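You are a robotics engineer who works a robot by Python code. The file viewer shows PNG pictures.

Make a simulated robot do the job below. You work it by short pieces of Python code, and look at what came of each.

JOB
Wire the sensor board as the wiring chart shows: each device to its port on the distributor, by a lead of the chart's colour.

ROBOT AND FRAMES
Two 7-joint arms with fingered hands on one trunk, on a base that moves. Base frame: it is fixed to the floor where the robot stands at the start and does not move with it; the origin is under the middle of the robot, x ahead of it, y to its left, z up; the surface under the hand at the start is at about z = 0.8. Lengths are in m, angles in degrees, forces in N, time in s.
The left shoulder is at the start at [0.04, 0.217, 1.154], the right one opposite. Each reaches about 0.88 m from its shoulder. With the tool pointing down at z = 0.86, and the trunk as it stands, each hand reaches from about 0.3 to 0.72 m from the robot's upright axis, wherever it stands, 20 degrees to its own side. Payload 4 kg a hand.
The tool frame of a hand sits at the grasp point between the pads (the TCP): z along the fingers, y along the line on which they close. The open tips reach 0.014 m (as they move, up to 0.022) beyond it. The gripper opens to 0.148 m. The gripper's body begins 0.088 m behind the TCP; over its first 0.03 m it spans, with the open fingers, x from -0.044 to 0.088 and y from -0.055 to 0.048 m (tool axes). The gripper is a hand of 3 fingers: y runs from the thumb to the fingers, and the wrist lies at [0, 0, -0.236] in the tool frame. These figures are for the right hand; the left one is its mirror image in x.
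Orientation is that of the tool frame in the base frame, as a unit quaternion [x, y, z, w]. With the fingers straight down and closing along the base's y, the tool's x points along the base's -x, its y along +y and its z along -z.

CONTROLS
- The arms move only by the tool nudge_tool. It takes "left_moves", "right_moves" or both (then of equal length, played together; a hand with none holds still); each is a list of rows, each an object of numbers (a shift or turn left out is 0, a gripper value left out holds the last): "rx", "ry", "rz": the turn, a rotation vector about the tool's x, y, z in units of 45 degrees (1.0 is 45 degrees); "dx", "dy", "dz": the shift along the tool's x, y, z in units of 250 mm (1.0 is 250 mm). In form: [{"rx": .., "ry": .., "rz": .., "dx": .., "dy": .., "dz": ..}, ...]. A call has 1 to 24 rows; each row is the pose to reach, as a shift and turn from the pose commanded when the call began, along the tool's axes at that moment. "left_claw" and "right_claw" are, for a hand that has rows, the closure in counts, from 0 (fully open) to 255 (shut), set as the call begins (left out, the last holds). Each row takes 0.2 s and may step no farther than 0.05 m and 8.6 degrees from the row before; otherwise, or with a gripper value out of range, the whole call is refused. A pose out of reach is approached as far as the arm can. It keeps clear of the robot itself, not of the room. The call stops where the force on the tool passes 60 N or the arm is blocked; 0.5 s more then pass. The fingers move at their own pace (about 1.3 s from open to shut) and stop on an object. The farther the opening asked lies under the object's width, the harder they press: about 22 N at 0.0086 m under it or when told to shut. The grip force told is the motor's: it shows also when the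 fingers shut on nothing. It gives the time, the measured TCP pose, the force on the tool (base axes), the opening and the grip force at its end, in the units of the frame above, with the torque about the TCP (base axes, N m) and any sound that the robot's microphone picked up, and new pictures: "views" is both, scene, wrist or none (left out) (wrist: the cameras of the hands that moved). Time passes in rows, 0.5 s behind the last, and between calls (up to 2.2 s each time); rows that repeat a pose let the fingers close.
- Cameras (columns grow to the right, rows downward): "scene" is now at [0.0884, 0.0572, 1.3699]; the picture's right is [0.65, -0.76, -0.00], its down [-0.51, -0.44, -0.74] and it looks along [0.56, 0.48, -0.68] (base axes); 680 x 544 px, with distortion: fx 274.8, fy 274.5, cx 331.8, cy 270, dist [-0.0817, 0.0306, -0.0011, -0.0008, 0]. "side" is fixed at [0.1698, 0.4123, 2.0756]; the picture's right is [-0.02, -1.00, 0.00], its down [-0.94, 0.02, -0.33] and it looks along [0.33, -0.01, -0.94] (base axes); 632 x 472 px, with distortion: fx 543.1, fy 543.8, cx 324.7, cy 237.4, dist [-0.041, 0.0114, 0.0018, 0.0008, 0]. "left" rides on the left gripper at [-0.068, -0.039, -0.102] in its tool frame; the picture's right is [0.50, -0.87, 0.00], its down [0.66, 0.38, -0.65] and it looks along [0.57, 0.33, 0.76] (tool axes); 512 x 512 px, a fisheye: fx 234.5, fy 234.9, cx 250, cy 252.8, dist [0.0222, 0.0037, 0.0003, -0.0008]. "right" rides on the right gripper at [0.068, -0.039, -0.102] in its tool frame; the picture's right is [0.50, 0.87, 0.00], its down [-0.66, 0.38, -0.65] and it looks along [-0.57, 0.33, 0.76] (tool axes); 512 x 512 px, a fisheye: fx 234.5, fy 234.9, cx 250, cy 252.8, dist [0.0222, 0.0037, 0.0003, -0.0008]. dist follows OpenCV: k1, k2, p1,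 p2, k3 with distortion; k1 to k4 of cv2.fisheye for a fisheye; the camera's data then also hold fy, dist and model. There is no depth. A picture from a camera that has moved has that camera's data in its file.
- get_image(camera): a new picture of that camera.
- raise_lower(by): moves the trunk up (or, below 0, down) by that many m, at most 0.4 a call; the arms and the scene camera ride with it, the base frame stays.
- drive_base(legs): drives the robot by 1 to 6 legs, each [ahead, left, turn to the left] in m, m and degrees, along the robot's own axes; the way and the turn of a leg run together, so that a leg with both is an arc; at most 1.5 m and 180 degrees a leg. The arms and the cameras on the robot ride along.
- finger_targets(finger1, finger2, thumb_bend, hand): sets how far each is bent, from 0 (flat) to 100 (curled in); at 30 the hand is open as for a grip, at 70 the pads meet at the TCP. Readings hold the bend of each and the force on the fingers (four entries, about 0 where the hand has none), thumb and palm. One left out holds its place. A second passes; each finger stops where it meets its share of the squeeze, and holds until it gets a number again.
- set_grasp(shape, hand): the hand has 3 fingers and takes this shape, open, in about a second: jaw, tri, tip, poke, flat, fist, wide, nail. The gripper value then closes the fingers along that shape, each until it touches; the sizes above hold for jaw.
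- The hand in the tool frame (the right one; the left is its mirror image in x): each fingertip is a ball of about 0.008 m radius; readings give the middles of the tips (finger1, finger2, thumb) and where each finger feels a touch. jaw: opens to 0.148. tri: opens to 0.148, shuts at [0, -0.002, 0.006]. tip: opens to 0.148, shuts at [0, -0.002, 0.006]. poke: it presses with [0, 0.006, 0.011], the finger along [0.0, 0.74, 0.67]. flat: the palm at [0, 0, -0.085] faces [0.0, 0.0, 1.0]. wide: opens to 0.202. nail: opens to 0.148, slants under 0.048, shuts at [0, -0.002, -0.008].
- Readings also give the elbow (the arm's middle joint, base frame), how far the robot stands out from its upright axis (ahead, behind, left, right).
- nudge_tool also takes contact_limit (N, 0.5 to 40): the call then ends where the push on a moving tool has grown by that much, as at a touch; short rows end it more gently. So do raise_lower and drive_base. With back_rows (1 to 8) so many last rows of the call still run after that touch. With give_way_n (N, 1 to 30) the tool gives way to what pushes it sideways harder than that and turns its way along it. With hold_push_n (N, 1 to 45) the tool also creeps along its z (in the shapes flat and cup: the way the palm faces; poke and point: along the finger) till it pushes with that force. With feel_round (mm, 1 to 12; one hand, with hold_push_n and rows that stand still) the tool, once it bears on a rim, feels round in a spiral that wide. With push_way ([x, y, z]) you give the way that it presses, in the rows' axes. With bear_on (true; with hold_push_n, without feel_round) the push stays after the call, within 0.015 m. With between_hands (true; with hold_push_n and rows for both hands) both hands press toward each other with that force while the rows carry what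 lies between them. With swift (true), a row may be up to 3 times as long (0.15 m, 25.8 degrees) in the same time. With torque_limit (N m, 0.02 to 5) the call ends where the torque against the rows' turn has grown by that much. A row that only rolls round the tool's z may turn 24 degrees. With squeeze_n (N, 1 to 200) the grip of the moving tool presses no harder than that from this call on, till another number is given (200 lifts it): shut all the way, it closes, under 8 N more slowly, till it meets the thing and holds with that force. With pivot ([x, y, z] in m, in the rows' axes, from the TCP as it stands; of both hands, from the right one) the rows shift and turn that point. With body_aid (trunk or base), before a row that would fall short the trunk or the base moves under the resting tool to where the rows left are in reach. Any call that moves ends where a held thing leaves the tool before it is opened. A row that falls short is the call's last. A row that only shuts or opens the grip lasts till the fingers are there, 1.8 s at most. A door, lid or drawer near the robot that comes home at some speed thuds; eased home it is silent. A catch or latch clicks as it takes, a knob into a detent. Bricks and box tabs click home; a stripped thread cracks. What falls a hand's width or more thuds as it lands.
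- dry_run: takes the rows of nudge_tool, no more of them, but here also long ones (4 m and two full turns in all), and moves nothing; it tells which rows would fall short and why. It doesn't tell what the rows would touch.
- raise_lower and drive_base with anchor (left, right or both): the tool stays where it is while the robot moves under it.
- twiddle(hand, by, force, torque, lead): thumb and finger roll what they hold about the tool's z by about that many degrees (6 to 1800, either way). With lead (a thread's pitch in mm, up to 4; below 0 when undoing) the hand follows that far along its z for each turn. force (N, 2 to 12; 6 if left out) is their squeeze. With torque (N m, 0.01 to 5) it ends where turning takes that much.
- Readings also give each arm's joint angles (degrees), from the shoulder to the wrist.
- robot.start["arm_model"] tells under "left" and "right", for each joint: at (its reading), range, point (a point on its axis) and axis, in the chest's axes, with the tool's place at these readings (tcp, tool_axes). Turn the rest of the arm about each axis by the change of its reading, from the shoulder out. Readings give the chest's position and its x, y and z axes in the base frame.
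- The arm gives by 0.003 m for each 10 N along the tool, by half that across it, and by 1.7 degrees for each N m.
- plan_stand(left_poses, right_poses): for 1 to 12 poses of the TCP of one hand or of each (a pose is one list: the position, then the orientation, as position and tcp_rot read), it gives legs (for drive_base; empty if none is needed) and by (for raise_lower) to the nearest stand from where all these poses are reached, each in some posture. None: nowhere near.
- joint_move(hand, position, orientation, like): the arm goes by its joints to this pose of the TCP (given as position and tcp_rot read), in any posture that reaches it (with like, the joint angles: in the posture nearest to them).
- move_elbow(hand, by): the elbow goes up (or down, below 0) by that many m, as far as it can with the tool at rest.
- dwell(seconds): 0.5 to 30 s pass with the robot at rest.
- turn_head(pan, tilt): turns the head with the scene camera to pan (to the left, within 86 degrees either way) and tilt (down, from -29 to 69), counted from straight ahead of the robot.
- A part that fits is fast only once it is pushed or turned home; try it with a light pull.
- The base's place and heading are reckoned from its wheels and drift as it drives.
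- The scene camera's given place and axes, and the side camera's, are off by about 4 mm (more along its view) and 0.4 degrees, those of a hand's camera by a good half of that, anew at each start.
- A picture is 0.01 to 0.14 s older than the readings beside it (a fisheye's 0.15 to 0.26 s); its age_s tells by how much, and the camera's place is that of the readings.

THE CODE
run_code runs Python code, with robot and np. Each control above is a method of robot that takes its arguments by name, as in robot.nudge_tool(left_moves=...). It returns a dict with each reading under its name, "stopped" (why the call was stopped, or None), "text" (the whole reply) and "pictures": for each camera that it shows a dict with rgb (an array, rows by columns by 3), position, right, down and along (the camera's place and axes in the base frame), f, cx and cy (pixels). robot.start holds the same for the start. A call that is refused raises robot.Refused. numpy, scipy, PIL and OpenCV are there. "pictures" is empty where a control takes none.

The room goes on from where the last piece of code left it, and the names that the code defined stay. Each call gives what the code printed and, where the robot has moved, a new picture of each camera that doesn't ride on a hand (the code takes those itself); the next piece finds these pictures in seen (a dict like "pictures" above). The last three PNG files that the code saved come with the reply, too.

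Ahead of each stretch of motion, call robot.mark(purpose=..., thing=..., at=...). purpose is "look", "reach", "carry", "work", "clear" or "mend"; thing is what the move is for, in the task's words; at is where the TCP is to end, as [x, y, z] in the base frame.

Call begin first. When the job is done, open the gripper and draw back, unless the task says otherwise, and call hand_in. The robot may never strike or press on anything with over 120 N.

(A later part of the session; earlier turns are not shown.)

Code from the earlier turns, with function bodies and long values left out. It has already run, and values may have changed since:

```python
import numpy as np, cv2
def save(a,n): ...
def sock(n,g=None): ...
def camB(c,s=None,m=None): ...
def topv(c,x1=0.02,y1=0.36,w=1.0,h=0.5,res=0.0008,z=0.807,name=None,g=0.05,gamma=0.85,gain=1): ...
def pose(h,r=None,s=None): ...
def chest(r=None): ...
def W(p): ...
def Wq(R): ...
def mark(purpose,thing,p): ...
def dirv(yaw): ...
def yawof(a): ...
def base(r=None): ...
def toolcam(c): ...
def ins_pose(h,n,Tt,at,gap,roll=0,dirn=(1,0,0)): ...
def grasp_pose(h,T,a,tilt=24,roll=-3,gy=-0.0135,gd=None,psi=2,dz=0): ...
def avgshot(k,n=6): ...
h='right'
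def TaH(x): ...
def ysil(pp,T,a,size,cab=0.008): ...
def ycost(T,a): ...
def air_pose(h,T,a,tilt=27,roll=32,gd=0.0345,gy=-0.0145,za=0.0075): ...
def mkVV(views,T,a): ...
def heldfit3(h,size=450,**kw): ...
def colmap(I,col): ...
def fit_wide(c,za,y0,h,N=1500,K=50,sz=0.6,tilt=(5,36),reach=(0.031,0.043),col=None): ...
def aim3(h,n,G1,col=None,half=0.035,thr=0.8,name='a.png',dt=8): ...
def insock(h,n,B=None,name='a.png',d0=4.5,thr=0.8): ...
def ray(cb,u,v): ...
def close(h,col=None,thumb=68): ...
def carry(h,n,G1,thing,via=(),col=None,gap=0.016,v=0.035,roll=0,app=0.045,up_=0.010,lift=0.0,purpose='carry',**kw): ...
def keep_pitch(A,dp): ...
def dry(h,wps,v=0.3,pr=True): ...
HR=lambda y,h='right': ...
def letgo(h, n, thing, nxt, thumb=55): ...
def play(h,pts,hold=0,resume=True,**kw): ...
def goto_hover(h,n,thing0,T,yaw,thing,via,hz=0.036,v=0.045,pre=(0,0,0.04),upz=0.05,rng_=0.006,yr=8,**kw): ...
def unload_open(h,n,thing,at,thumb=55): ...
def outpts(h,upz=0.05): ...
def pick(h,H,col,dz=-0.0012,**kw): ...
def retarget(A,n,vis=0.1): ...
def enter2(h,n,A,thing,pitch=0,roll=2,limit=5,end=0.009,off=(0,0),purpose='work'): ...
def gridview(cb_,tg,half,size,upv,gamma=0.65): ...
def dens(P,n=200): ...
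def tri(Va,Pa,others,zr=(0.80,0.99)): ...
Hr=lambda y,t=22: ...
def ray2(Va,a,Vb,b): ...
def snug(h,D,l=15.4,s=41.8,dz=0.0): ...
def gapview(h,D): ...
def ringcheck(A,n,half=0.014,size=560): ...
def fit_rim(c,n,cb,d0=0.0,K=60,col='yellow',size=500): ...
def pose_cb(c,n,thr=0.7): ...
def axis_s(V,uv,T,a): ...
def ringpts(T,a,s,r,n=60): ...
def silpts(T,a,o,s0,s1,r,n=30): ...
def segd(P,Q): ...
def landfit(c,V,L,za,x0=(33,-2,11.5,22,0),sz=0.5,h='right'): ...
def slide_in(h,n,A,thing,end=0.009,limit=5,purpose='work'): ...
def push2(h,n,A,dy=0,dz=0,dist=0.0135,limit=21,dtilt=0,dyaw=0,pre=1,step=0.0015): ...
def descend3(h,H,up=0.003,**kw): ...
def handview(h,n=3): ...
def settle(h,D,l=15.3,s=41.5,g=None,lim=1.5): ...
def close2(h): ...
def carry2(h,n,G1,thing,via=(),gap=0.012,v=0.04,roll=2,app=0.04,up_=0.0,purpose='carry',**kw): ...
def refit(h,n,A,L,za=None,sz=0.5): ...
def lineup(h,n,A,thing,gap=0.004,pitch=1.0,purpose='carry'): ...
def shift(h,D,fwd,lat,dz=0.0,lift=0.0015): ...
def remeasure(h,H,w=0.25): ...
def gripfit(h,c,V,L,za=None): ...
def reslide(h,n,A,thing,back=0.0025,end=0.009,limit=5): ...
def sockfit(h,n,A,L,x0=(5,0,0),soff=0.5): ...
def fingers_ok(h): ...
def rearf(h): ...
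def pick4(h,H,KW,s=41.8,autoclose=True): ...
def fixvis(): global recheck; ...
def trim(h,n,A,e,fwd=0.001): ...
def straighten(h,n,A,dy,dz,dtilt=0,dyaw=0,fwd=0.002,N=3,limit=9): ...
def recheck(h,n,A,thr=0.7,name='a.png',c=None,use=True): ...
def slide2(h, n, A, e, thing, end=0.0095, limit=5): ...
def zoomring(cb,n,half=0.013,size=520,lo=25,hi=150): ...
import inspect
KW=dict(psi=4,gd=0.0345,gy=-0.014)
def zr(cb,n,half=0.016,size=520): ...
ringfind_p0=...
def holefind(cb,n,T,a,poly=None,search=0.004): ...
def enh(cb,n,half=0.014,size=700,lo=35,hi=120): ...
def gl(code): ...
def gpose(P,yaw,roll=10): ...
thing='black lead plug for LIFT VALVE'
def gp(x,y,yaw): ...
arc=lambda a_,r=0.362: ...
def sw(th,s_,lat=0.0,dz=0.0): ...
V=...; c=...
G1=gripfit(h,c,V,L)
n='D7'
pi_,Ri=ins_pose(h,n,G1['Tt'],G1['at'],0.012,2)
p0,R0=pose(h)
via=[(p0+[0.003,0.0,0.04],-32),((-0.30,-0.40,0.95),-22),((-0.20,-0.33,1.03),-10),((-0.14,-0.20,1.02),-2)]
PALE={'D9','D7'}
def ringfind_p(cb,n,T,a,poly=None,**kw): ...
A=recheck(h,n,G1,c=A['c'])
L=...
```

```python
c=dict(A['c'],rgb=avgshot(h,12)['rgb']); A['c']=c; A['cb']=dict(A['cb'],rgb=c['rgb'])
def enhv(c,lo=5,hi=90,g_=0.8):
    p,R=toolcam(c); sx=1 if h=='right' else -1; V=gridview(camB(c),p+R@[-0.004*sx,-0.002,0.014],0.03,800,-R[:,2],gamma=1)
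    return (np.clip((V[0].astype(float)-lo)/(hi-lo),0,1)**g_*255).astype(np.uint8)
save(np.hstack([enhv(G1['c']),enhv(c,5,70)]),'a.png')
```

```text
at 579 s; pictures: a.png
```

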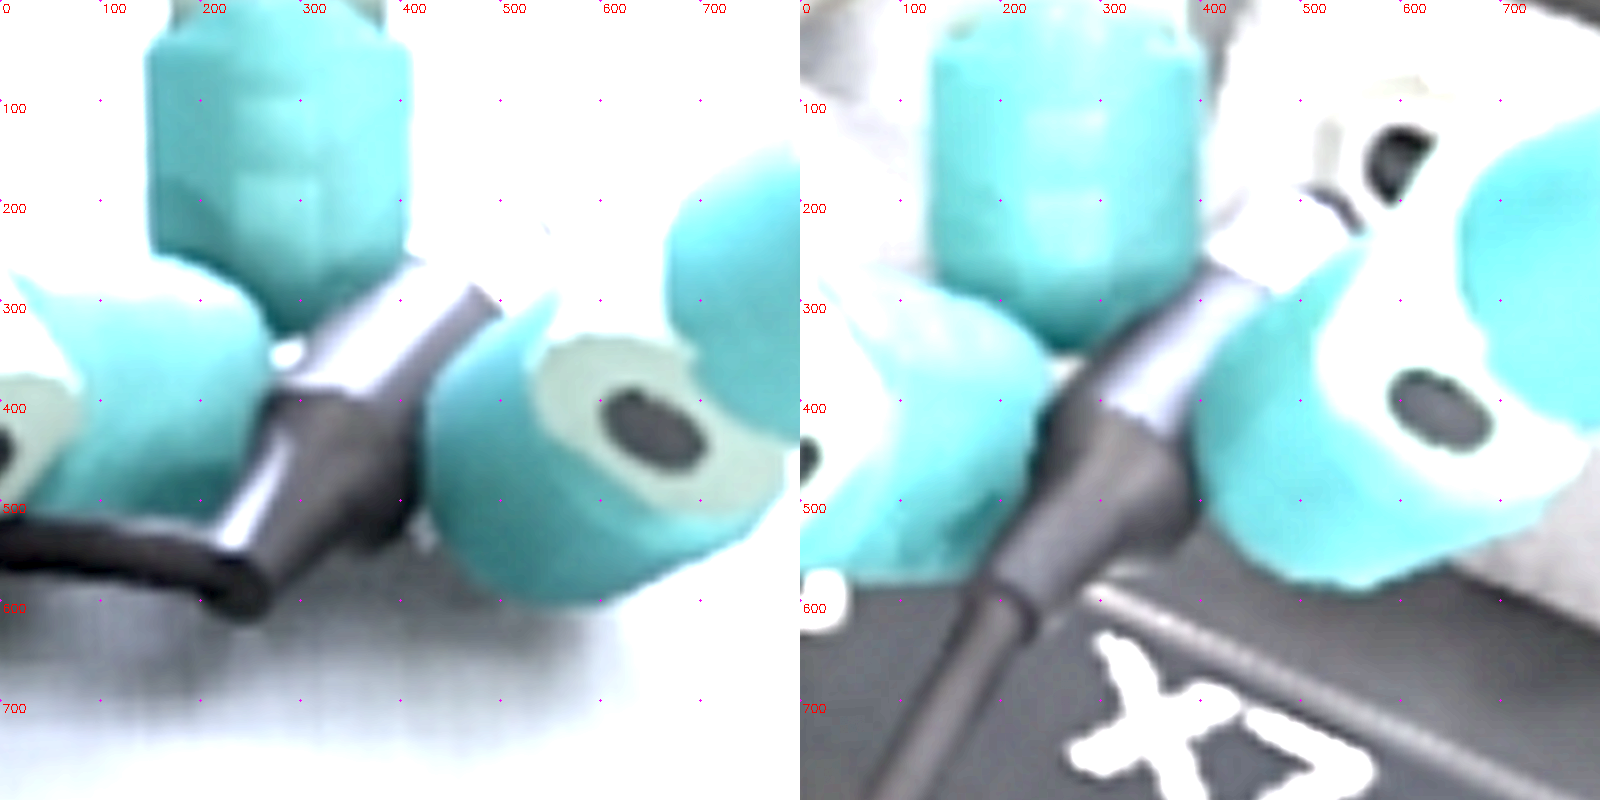

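```python
c=A['c']; p,R=toolcam(c); V=gridview(camB(c),p+R@[-0.004,-0.002,0.014],0.03,800,-R[:,2],gamma=0.55)
L=dict(boot=[(173,596),(180,583),(197,577),(220,592),(238,622)],bound=[(408,256),(430,262),(455,276),(478,292)],nut=[(455,200),(485,193),(515,203),(540,225)],nose=[(505,186),(535,196),(558,222)],sh=[(305,400),(340,408),(360,550),(385,535)])
ims=[]
for t0,LL in [(15,L),(15,{k:v for k,v in L.items() if k!='sh'})]:
    Tt,at,im=landfit(c,V,LL,0.0125,x0=(33,-2,12.5,t0,0),sz=0.7,h=h); ims.append(im)
save(np.hstack(ims),'a.png')
```

```text
s0,y,za,tilt,yaw [33.  -0.5 12.8 18.4  2.5] cost 30.1 sd [0.5 0.3 0.6 0.4 0.4] Tt [-31.3   0.9  23.2] reach 37.0
s0,y,za,tilt,yaw [31.9 -1.2 12.1 18.3  2.7] cost 13.8 sd [0.6 0.3 0.7 0.5 0.4] Tt [-30.3   0.3  22.1] reach 35.7
at 579 s; pictures: a.png
```

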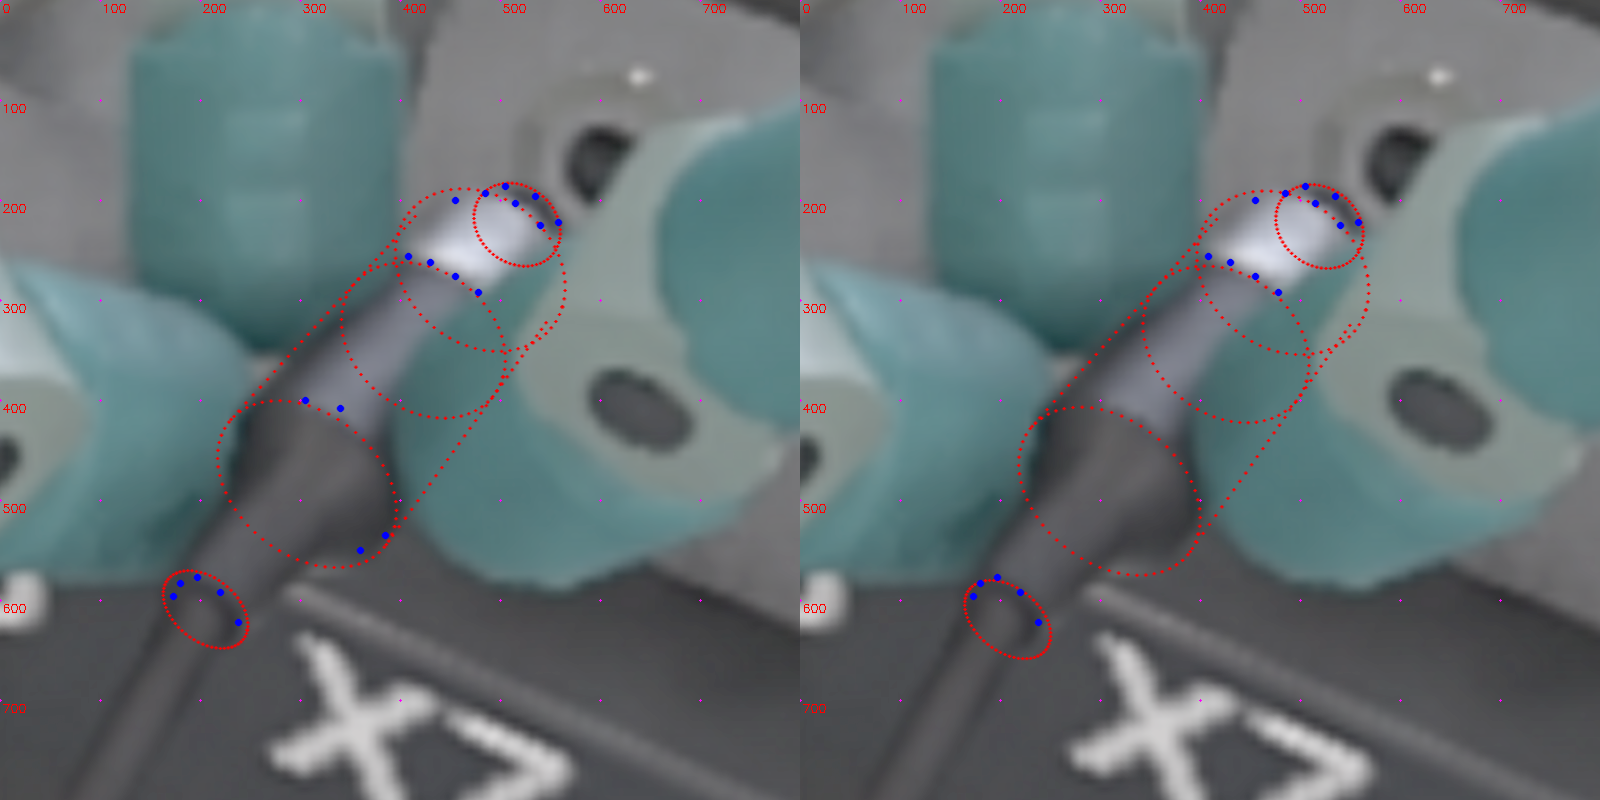

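```python
L['sh']=[(305,402),(340,410),(335,570),(385,542)]
Tt,at,im=landfit(c,V,L,0.0123,x0=(33,-2,12.3,16,0),sz=0.5,h=h)
A1=dict(A,Tt=Tt,at=at,T=A['p']+A['R']@Tt,a=A['R']@at); print(np.round((A1['T']-sock(n))*1000,1),yawof(A1['a']),np.degrees(np.arcsin(A1['a'][2])))
A2=lineup(h,n,A1,thing,gap=0.005,pitch=1.8)
```

```text
s0,y,za,tilt,yaw [32.3 -1.  12.1 18.7  2.7] cost 20.9 sd [0.4 0.2 0.5 0.4 0.4] Tt [-30.5   0.5  22.4] reach 36.1
[-13.1   3.9  -1.3] -0.4646136931174903 4.162163510704709
move [ 8.5 -4.1  2.8] turn 2.4 tilt 20.5
t 579.4 stop: - p [-0.0427 -0.1307  0.9819] F [ 1.3  0.1 -0.1] q [87, 36, -73, 72, -146, 107, 92] | grip 22.2 [66.0, 68.0, 67.0] [10.6, 11.9, 0.1, 0.0, 21.6, 0.0] []
[] rms 0.00 tcp [-0.0419 -0.131   0.9833] | ring (array([ 0. , -1.6,  1.5]), np.float64(0.75), np.float64(0.29))
  ring not used
tip-socket [-5.5 -1.1  2.2] yaw -0.4 pitch 2.0 read [-0.0427 -0.1307  0.9819] [[0.0092, 0.0045, 0.0091], [-0.0065, 0.0061, 0.0141], [0.0009, -0.0077, 0.0071]]
at 579 s; pictures: scene, side, a.png
```

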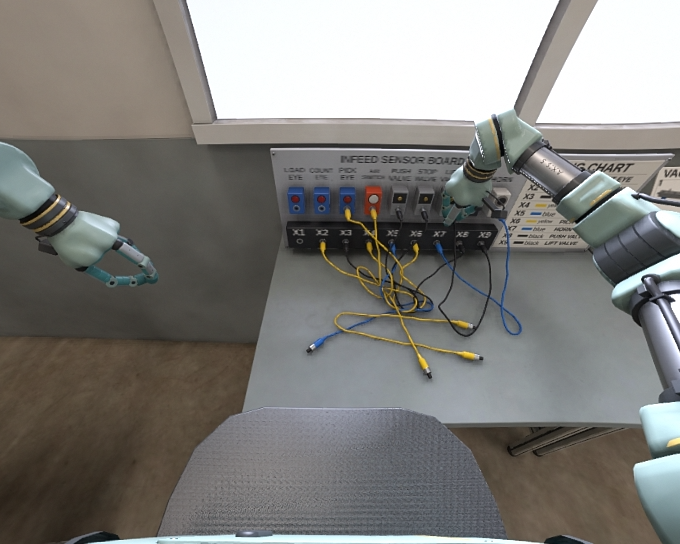

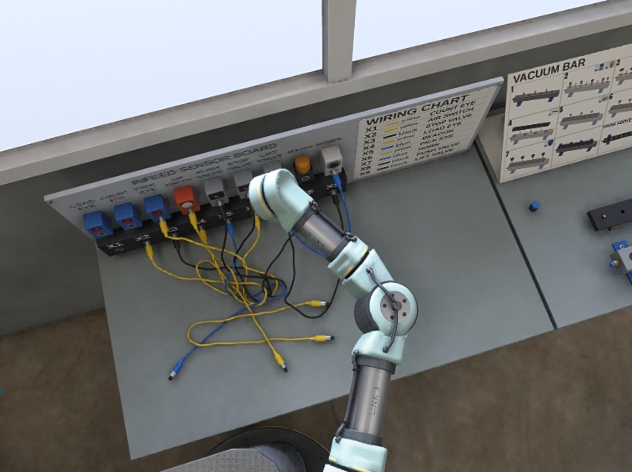

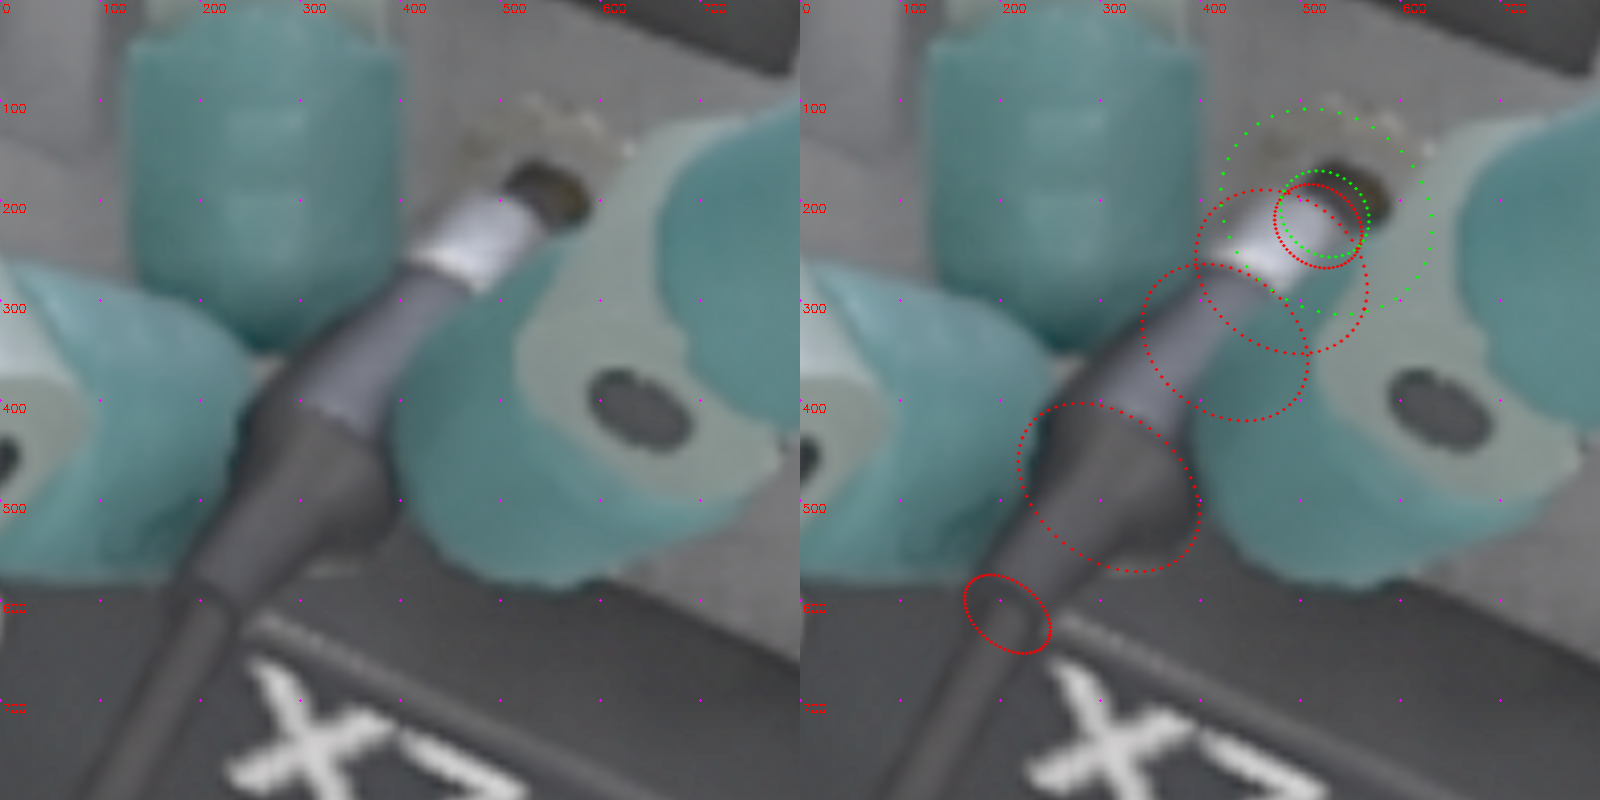

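```python
A3=slide2(h,n,A2,(-5.5,0.1,1.3),thing)
save(enh(A3['cb'],n,lo=20,hi=130),'b.png')
```

```text
t 582.4 stop: stopped in row 12 (right hand): the force on the tool changed by as much as p [-0.0293 -0.132   0.9811] F [-2.   1.9  0.5] q [87, 34, -73, 67, -145, 106, 90] | grip 20.7 [65.0, 69.0, 67.0] [9.9, 11.4, 0.0, 0.0, 20.5, 0.0] []
stopped in row 12 (right hand): the force on the tool changed by as much as was asked; the commanded pose now lies on the row's line, as far along as the tool got [[0.0106, 0.0106, 0.0109], [-0.004, 0.0099, 0.0049], [0.0, -0.0113, 0.0044]]
[] rms 0.00 tcp [-0.0297 -0.1314  0.982 ] | ring (array([0. , 1.5, 3.7]), np.float64(-0.01), np.float64(0.21))
  ring not used
tip-socket [ 6.8 -1.5  0.8] yaw -0.3 pitch 1.8 read [-0.0293 -0.132   0.9811] [[0.0105, 0.0048, 0.0077], [-0.0051, 0.006, 0.0143], [0.0011, -0.0082, 0.0075]]
at 582 s; pictures: scene, side, a.png, b.png
```

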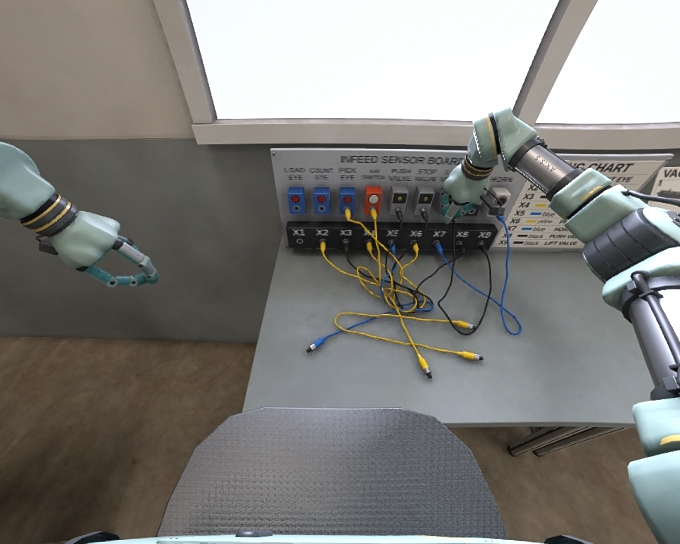

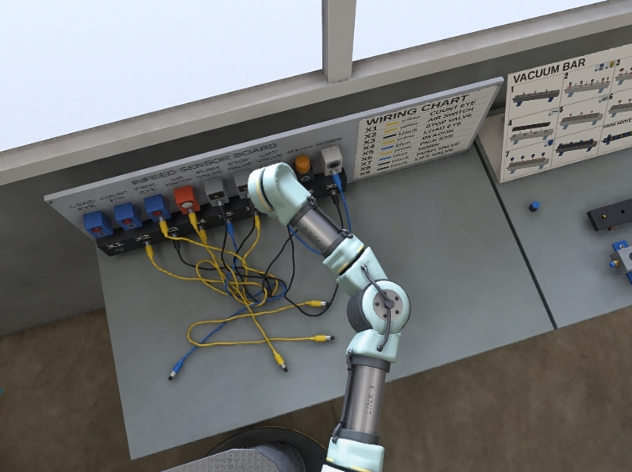

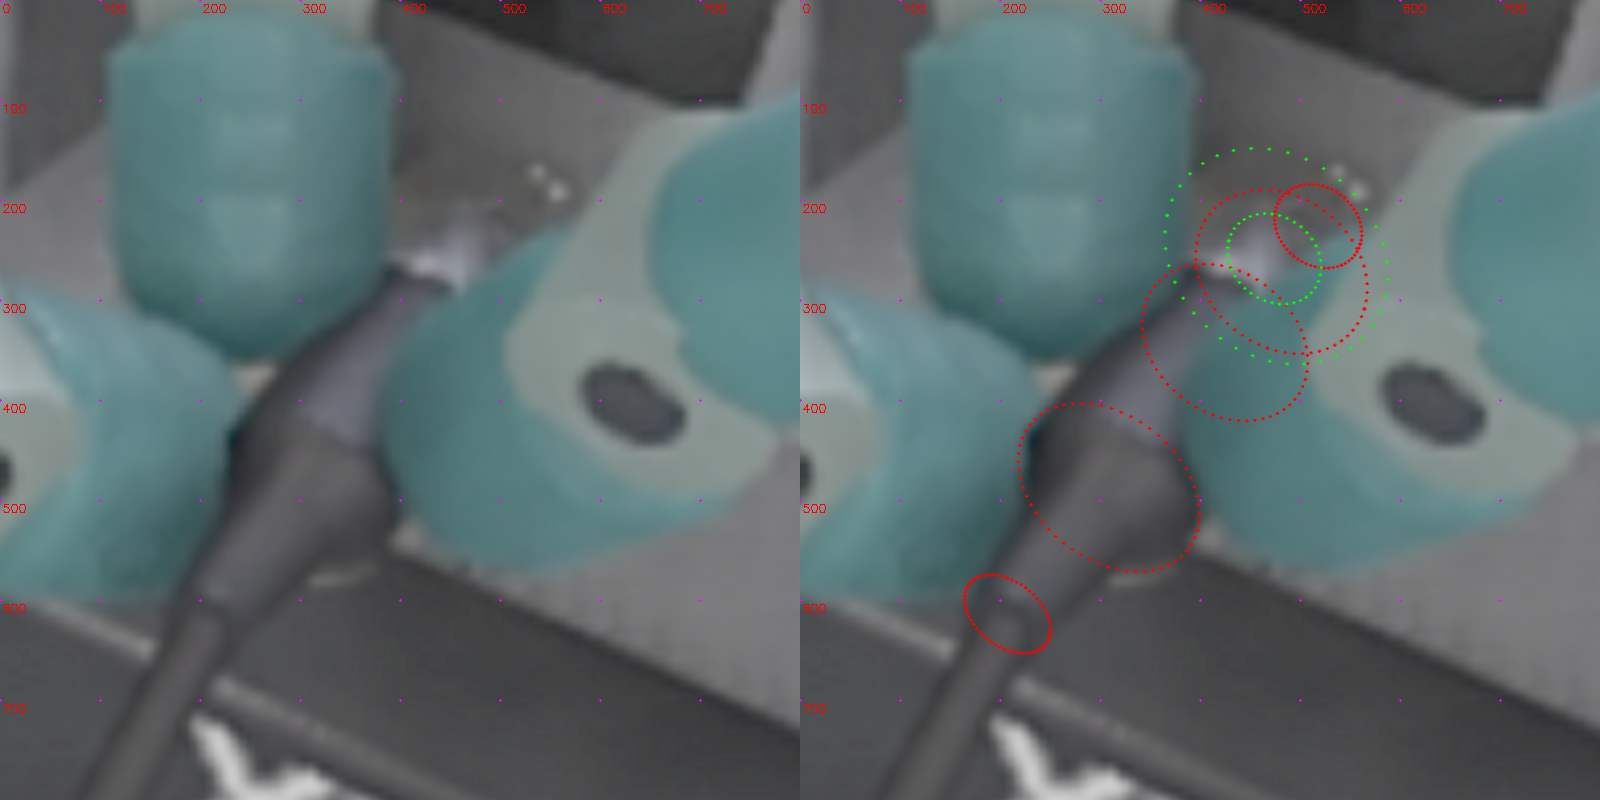

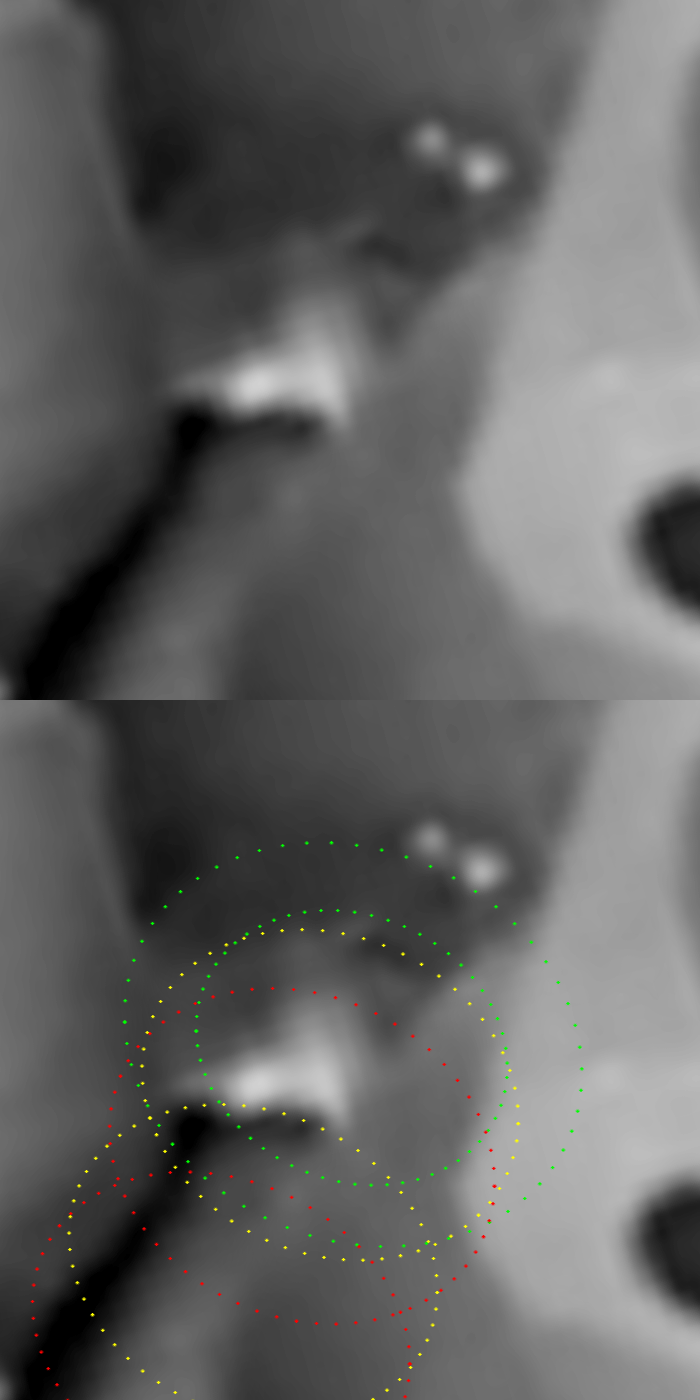

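```python
mark('work',thing,pose(h)[0]+[0.005,0,0])
S=push2(h,n,A3,dy=0.0009,dz=0.0004,dtilt=1.5,dist=0.0105,limit=19,pre=1); print(S['snap'])
```

```text
t 584.4 stop: - p [-0.0242 -0.1311  0.9812] F [-12.2  -1.   -0.3] q [87, 34, -72, 65, -146, 104, 89] | grip 23.0 [64.0, 70.0, 67.0] [10.0, 13.4, 0.1, 0.1, 22.2, 0.1] ['heard: snap']
None [[0.0113, 0.0103, 0.0101], [-0.0033, 0.01, 0.0054], [0.0, -0.0113, 0.0044]]
[] rms 0.00 tcp [-0.0245 -0.131   0.9824] | ring (array([0. , 4. , 3.7]), np.float64(0.05), np.float64(0.23))
  ring not used
tip-socket [12.1 -1.   1.7] yaw -0.2 pitch 2.6 read [-0.0242 -0.1311  0.9812] [[0.0102, 0.0052, 0.0092], [-0.0045, 0.0059, 0.0128], [0.0011, -0.008, 0.007]]
['heard: snap']
at 584 s; pictures: scene, side, a.png
```

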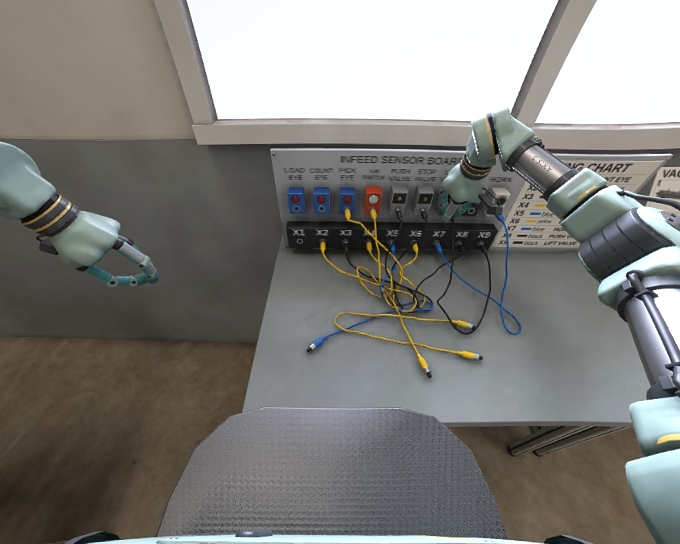

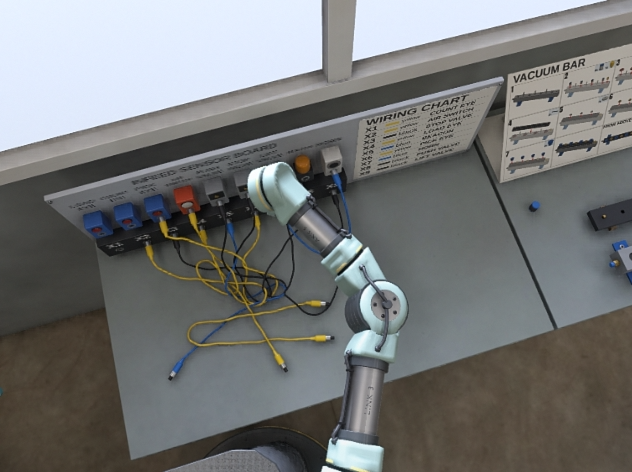

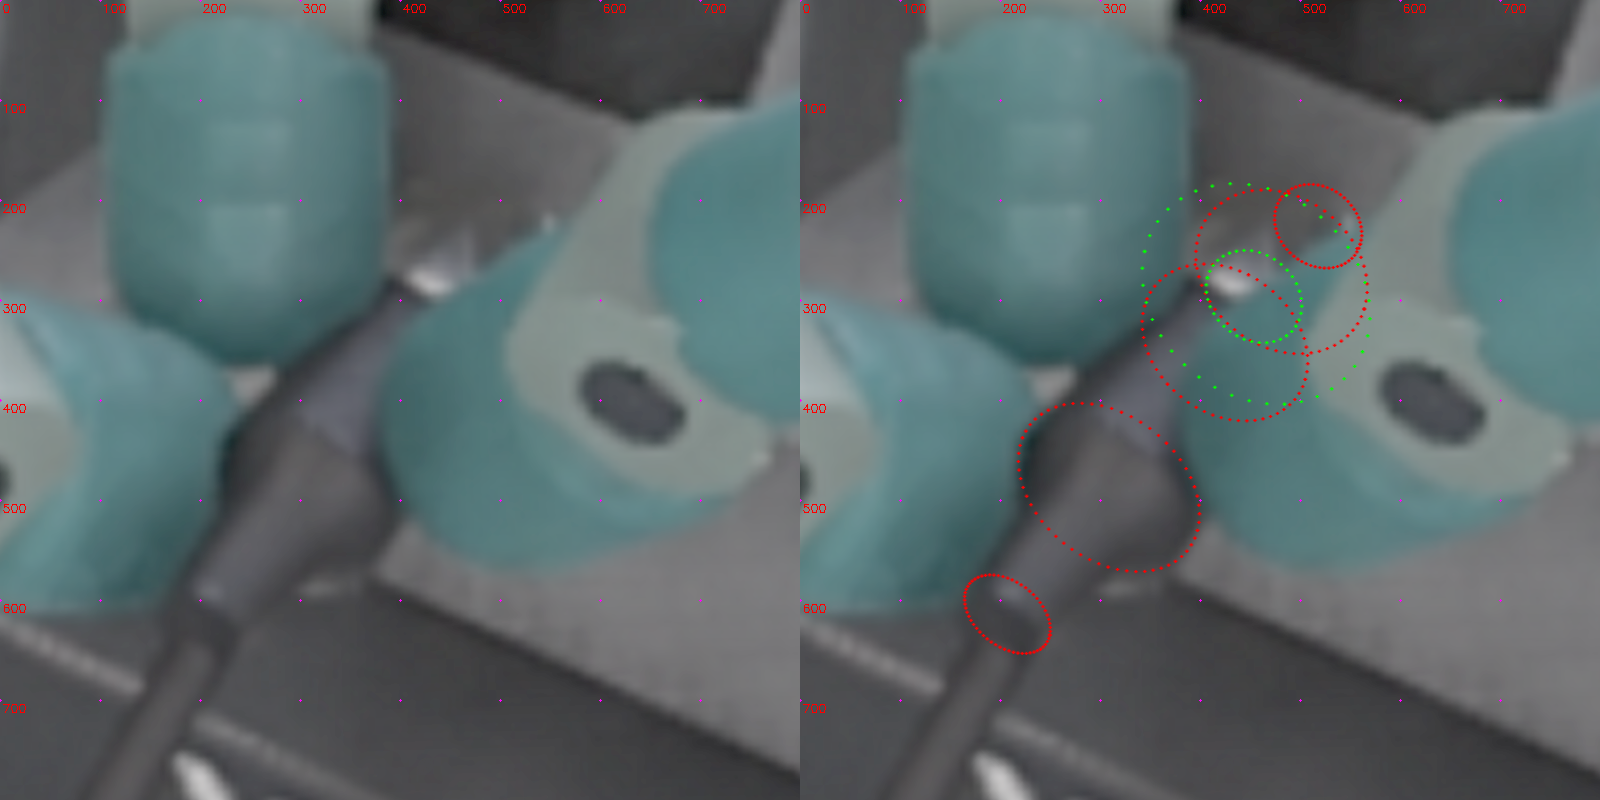

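```python
cs=avgshot('scene',12); cd=avgshot('side',12); ch=avgshot(h,4)
save(topv(cs,0.0,0.33,0.62,0.44,0.0004,g=0.05,z=0.805),'a.png'); save(topv(cd,0.0,0.33,0.62,0.44,0.0004,g=0.05,z=0.805),'b.png'); save(cv2.resize(ch['rgb'],(1024,1024),interpolation=cv2.INTER_CUBIC),'c.png')
```

```text
at 584 s; pictures: a.png, b.png, c.png
```

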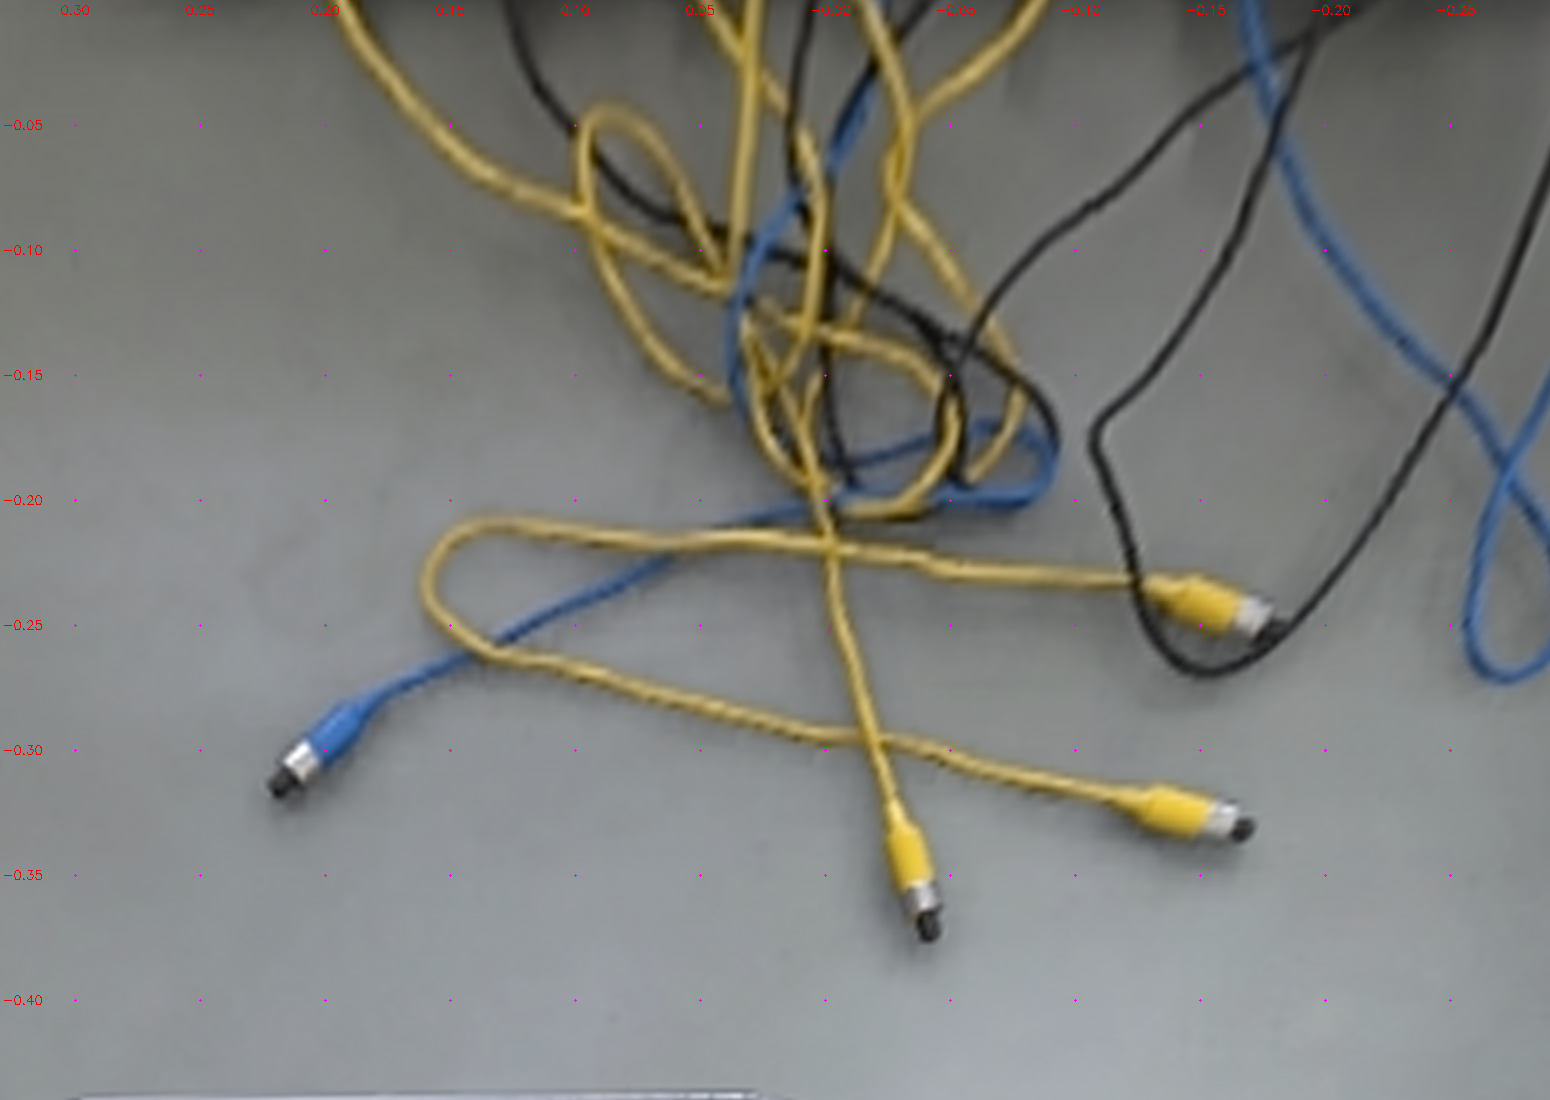

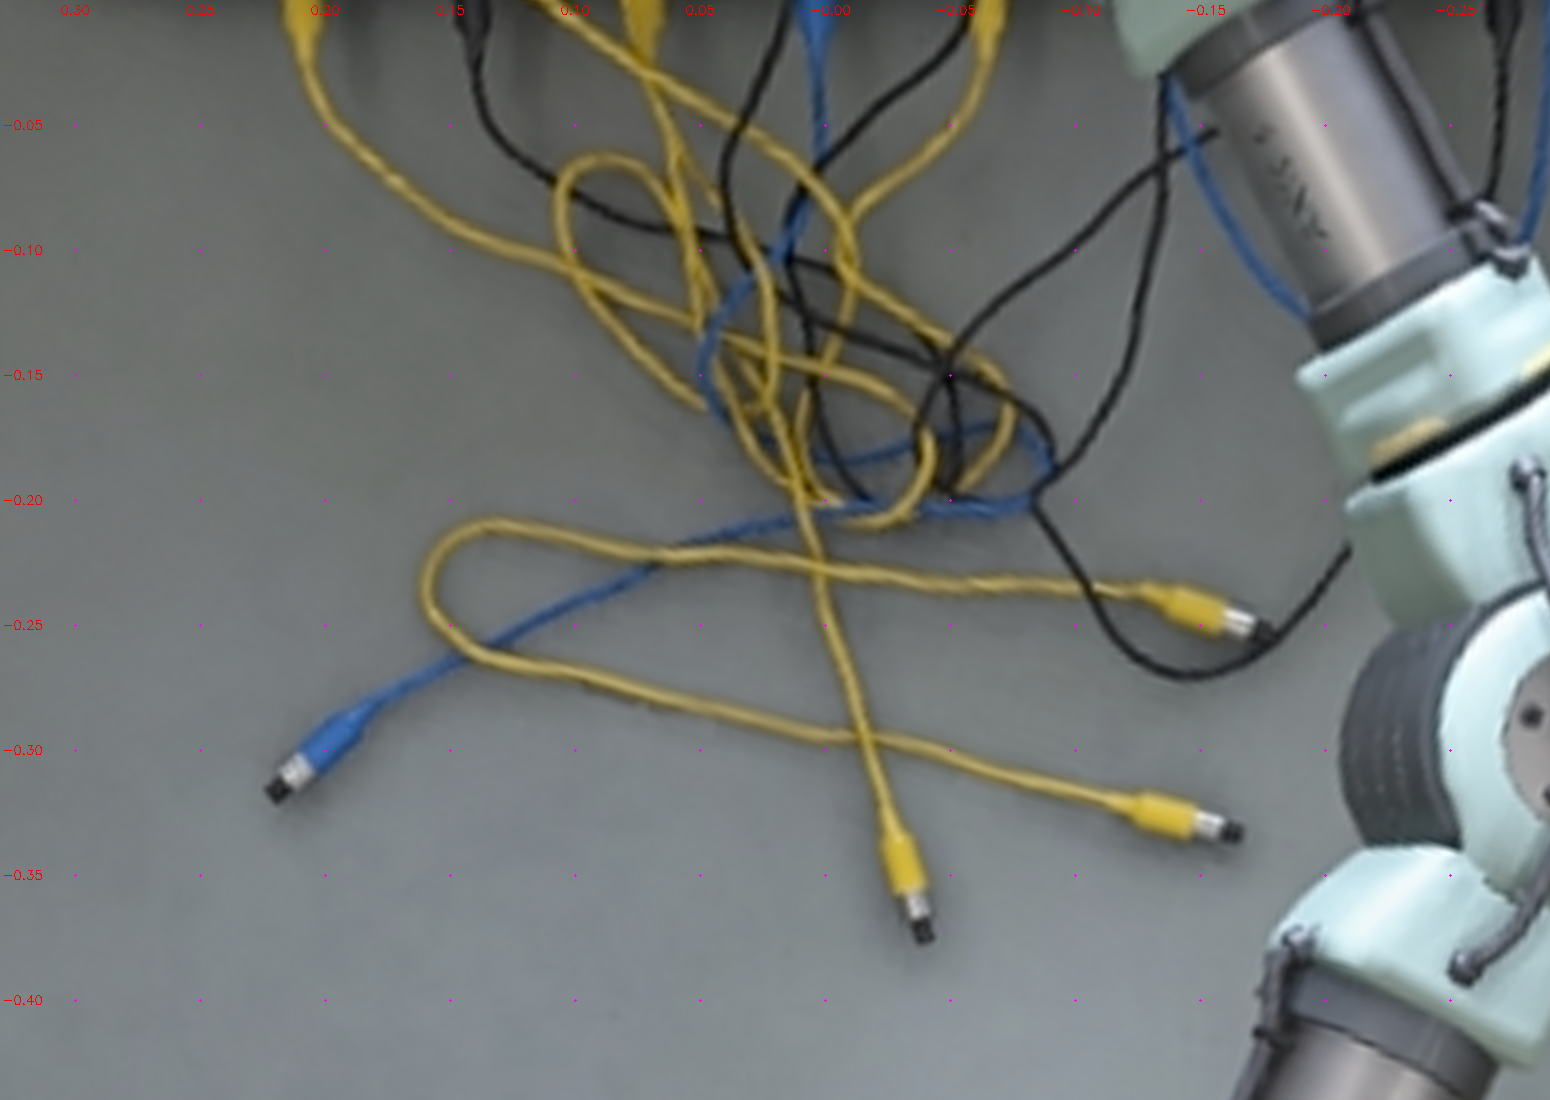

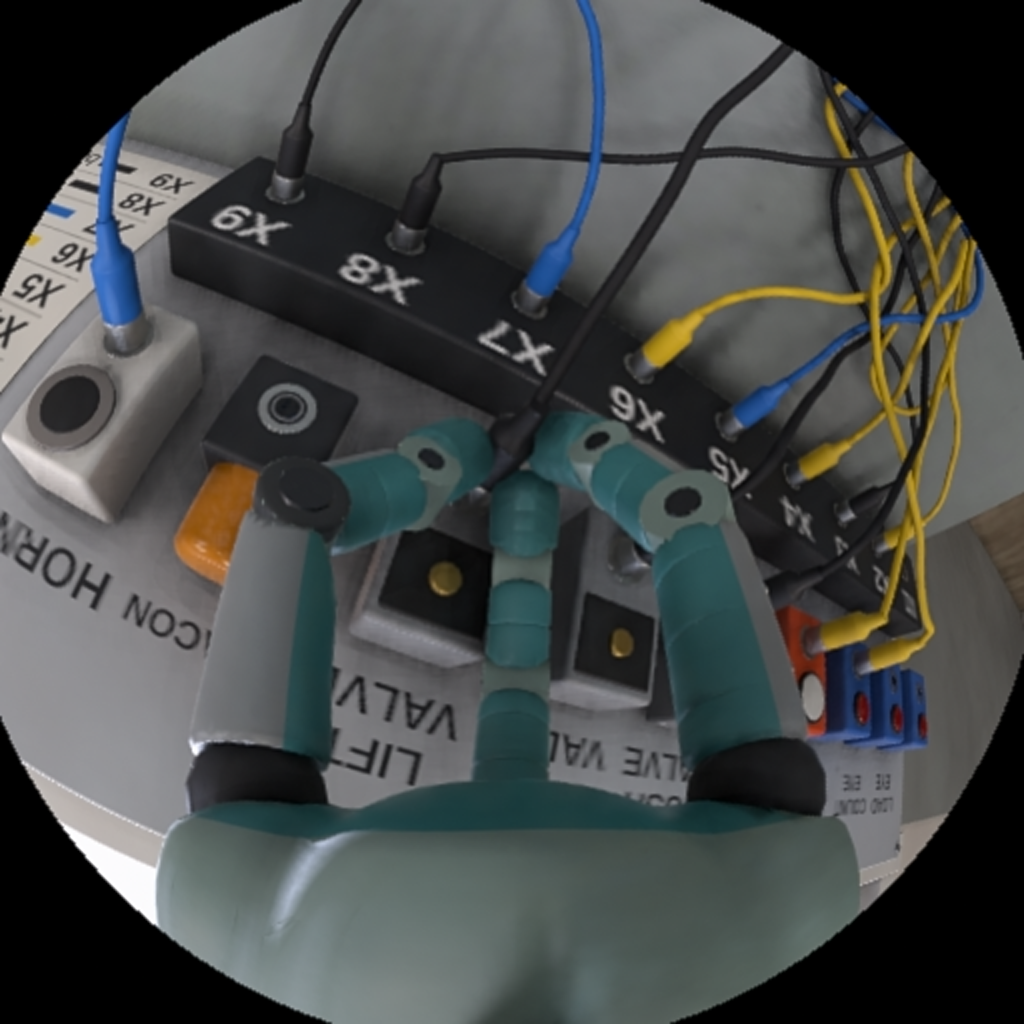

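```python
Tt0=np.array([-0.030,-0.001,0.024]); at0=np.array([-np.cos(np.radians(23)),0.02,np.sin(np.radians(23))])
def P7(p,R): return [float(v) for v in W(p)]+[float(v) for v in Wq(R)]
def ip(hh,n_,gap=-0.012):
    m=np.array([1 if hh=='right' else -1,1,1]); return ins_pose(hh,n_,Tt0*m,at0*m,gap,2)
PL={'Y3b':((-0.331,-0.168),-104),'Y4R':((-0.376,-0.043),194),'B2b':((-0.32,0.222),133)}
for hh in ('right','left'):
    items={k:ip(hh,k) for k in ('X1','D1','D2','D8')}; items.update({k:grasp_pose(hh,np.array([*t,0.807]),dirv(y),**KW) for k,(t,y) in PL.items()})
    for k,(p_,R_) in items.items():
        r_=robot.plan_stand(**{hh+'_poses':[P7(p_,R_)]}); print(hh,k,r_.get('legs'),r_.get('by'))
    r_=robot.plan_stand(**{hh+'_poses':[P7(*v) for v in items.values()]}); print(hh,'all',r_.get('legs'),r_.get('by'))
print(base())
```

```text
right X1 [[0.0, 0.075, 0.0], [0.0, 0.0, 30.0]] 0.0
right D1 [[0.0, 0.075, 0.0], [0.0, 0.0, 30.0]] 0.0
right D2 [[0.0, 0.075, 0.0], [0.0, 0.0, 30.0]] 0.0
right D8 [[0.0, -0.075, 0.0], [0.0, 0.0, 15.0]] 0.0
right Y3b [] 0.0
right Y4R [] 0.0
right B2b [] 0.0
right all [[0.0, 0.075, 0.0], [0.0, 0.0, 30.0]] 0.0
left X1 [[0.0, -0.075, 0.0], [0.0, 0.0, -15.0]] 0.0
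left D1 [[0.0, -0.075, 0.0], [0.0, 0.0, -15.0]] 0.0
left D2 [[0.0, 0.0, -30.0]] 0.0
left D8 [[0.0, -0.15, 0.0], [0.0, 0.0, -60.0]] 0.0
left Y3b [[0.0, -0.075, 0.0]] 0.0
left Y4R [[0.0, -0.15, 0.0]] 0.0
left B2b [[0.0, -0.075, 0.0]] 0.0
left all [[0.0, -0.075, 0.0], [0.0, 0.0, -60.0]] 0.0
[-0.727   0.1621  0.3693]
at 584 s; pictures: scene, side
```

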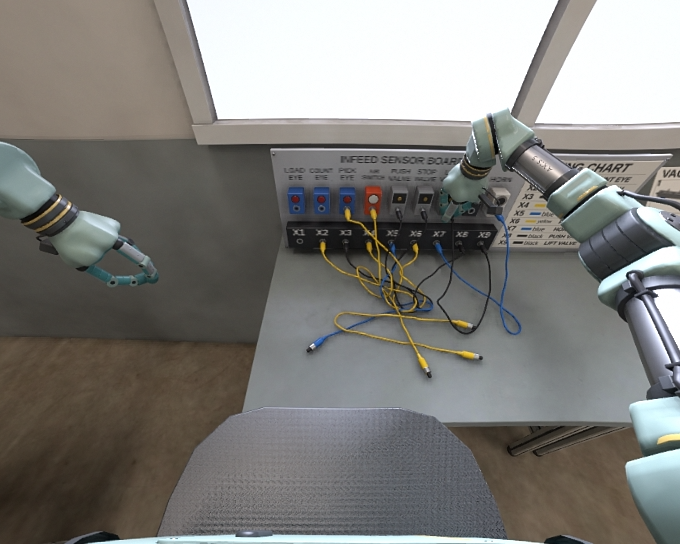

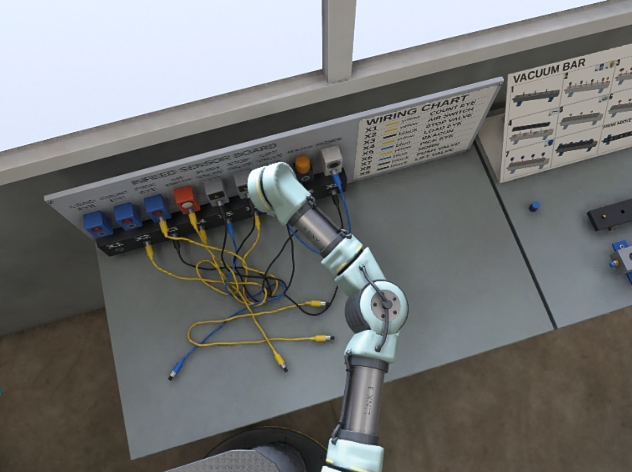

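```python
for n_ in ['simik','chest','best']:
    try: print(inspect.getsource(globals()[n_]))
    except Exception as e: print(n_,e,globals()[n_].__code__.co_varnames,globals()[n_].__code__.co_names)
print(chest())
print({k:[j['range'] for j in v['joints']] if 'joints' in v else list(v) for k,v in robot.start['arm_model'].items() if isinstance(v,dict)})
for k in ('X1','D1','D2','X2'):
    p_,R_=ip('right',k); print(k); dry('right',[(np.array([-0.15,-0.05,1.02]),HR(0)),(p_+[-0.08,0,0.03],R_),(p_,R_)])
    p_,R_=ip('left',k); dry('left',[(p_+[-0.08,0,0.03],R_),(p_,R_)])
```

```text
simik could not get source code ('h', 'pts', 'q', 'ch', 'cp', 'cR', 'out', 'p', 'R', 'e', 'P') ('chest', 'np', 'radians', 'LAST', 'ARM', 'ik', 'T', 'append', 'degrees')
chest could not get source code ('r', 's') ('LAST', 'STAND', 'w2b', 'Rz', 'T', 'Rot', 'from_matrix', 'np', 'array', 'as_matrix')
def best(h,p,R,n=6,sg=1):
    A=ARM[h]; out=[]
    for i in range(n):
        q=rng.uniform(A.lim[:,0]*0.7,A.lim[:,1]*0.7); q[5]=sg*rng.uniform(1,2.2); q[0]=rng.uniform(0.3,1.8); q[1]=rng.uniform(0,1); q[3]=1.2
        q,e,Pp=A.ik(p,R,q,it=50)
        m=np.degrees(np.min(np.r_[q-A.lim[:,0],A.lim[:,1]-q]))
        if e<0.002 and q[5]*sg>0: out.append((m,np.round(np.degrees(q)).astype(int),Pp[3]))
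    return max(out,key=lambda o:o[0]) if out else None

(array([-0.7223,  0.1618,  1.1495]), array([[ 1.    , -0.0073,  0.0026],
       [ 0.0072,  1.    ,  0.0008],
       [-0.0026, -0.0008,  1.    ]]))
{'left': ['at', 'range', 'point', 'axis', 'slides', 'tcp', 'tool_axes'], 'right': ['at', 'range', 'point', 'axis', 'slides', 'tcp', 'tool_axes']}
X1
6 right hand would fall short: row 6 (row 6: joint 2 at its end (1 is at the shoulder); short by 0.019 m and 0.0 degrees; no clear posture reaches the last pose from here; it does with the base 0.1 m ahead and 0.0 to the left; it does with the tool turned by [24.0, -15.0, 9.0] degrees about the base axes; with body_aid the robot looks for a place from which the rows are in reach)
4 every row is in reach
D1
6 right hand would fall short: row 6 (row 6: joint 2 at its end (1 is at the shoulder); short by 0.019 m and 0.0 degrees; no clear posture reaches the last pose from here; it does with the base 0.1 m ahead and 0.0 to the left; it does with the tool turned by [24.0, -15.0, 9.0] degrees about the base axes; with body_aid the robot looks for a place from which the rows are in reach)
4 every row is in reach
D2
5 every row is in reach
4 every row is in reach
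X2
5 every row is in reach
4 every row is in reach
at 584 s; pictures: scene, side
```

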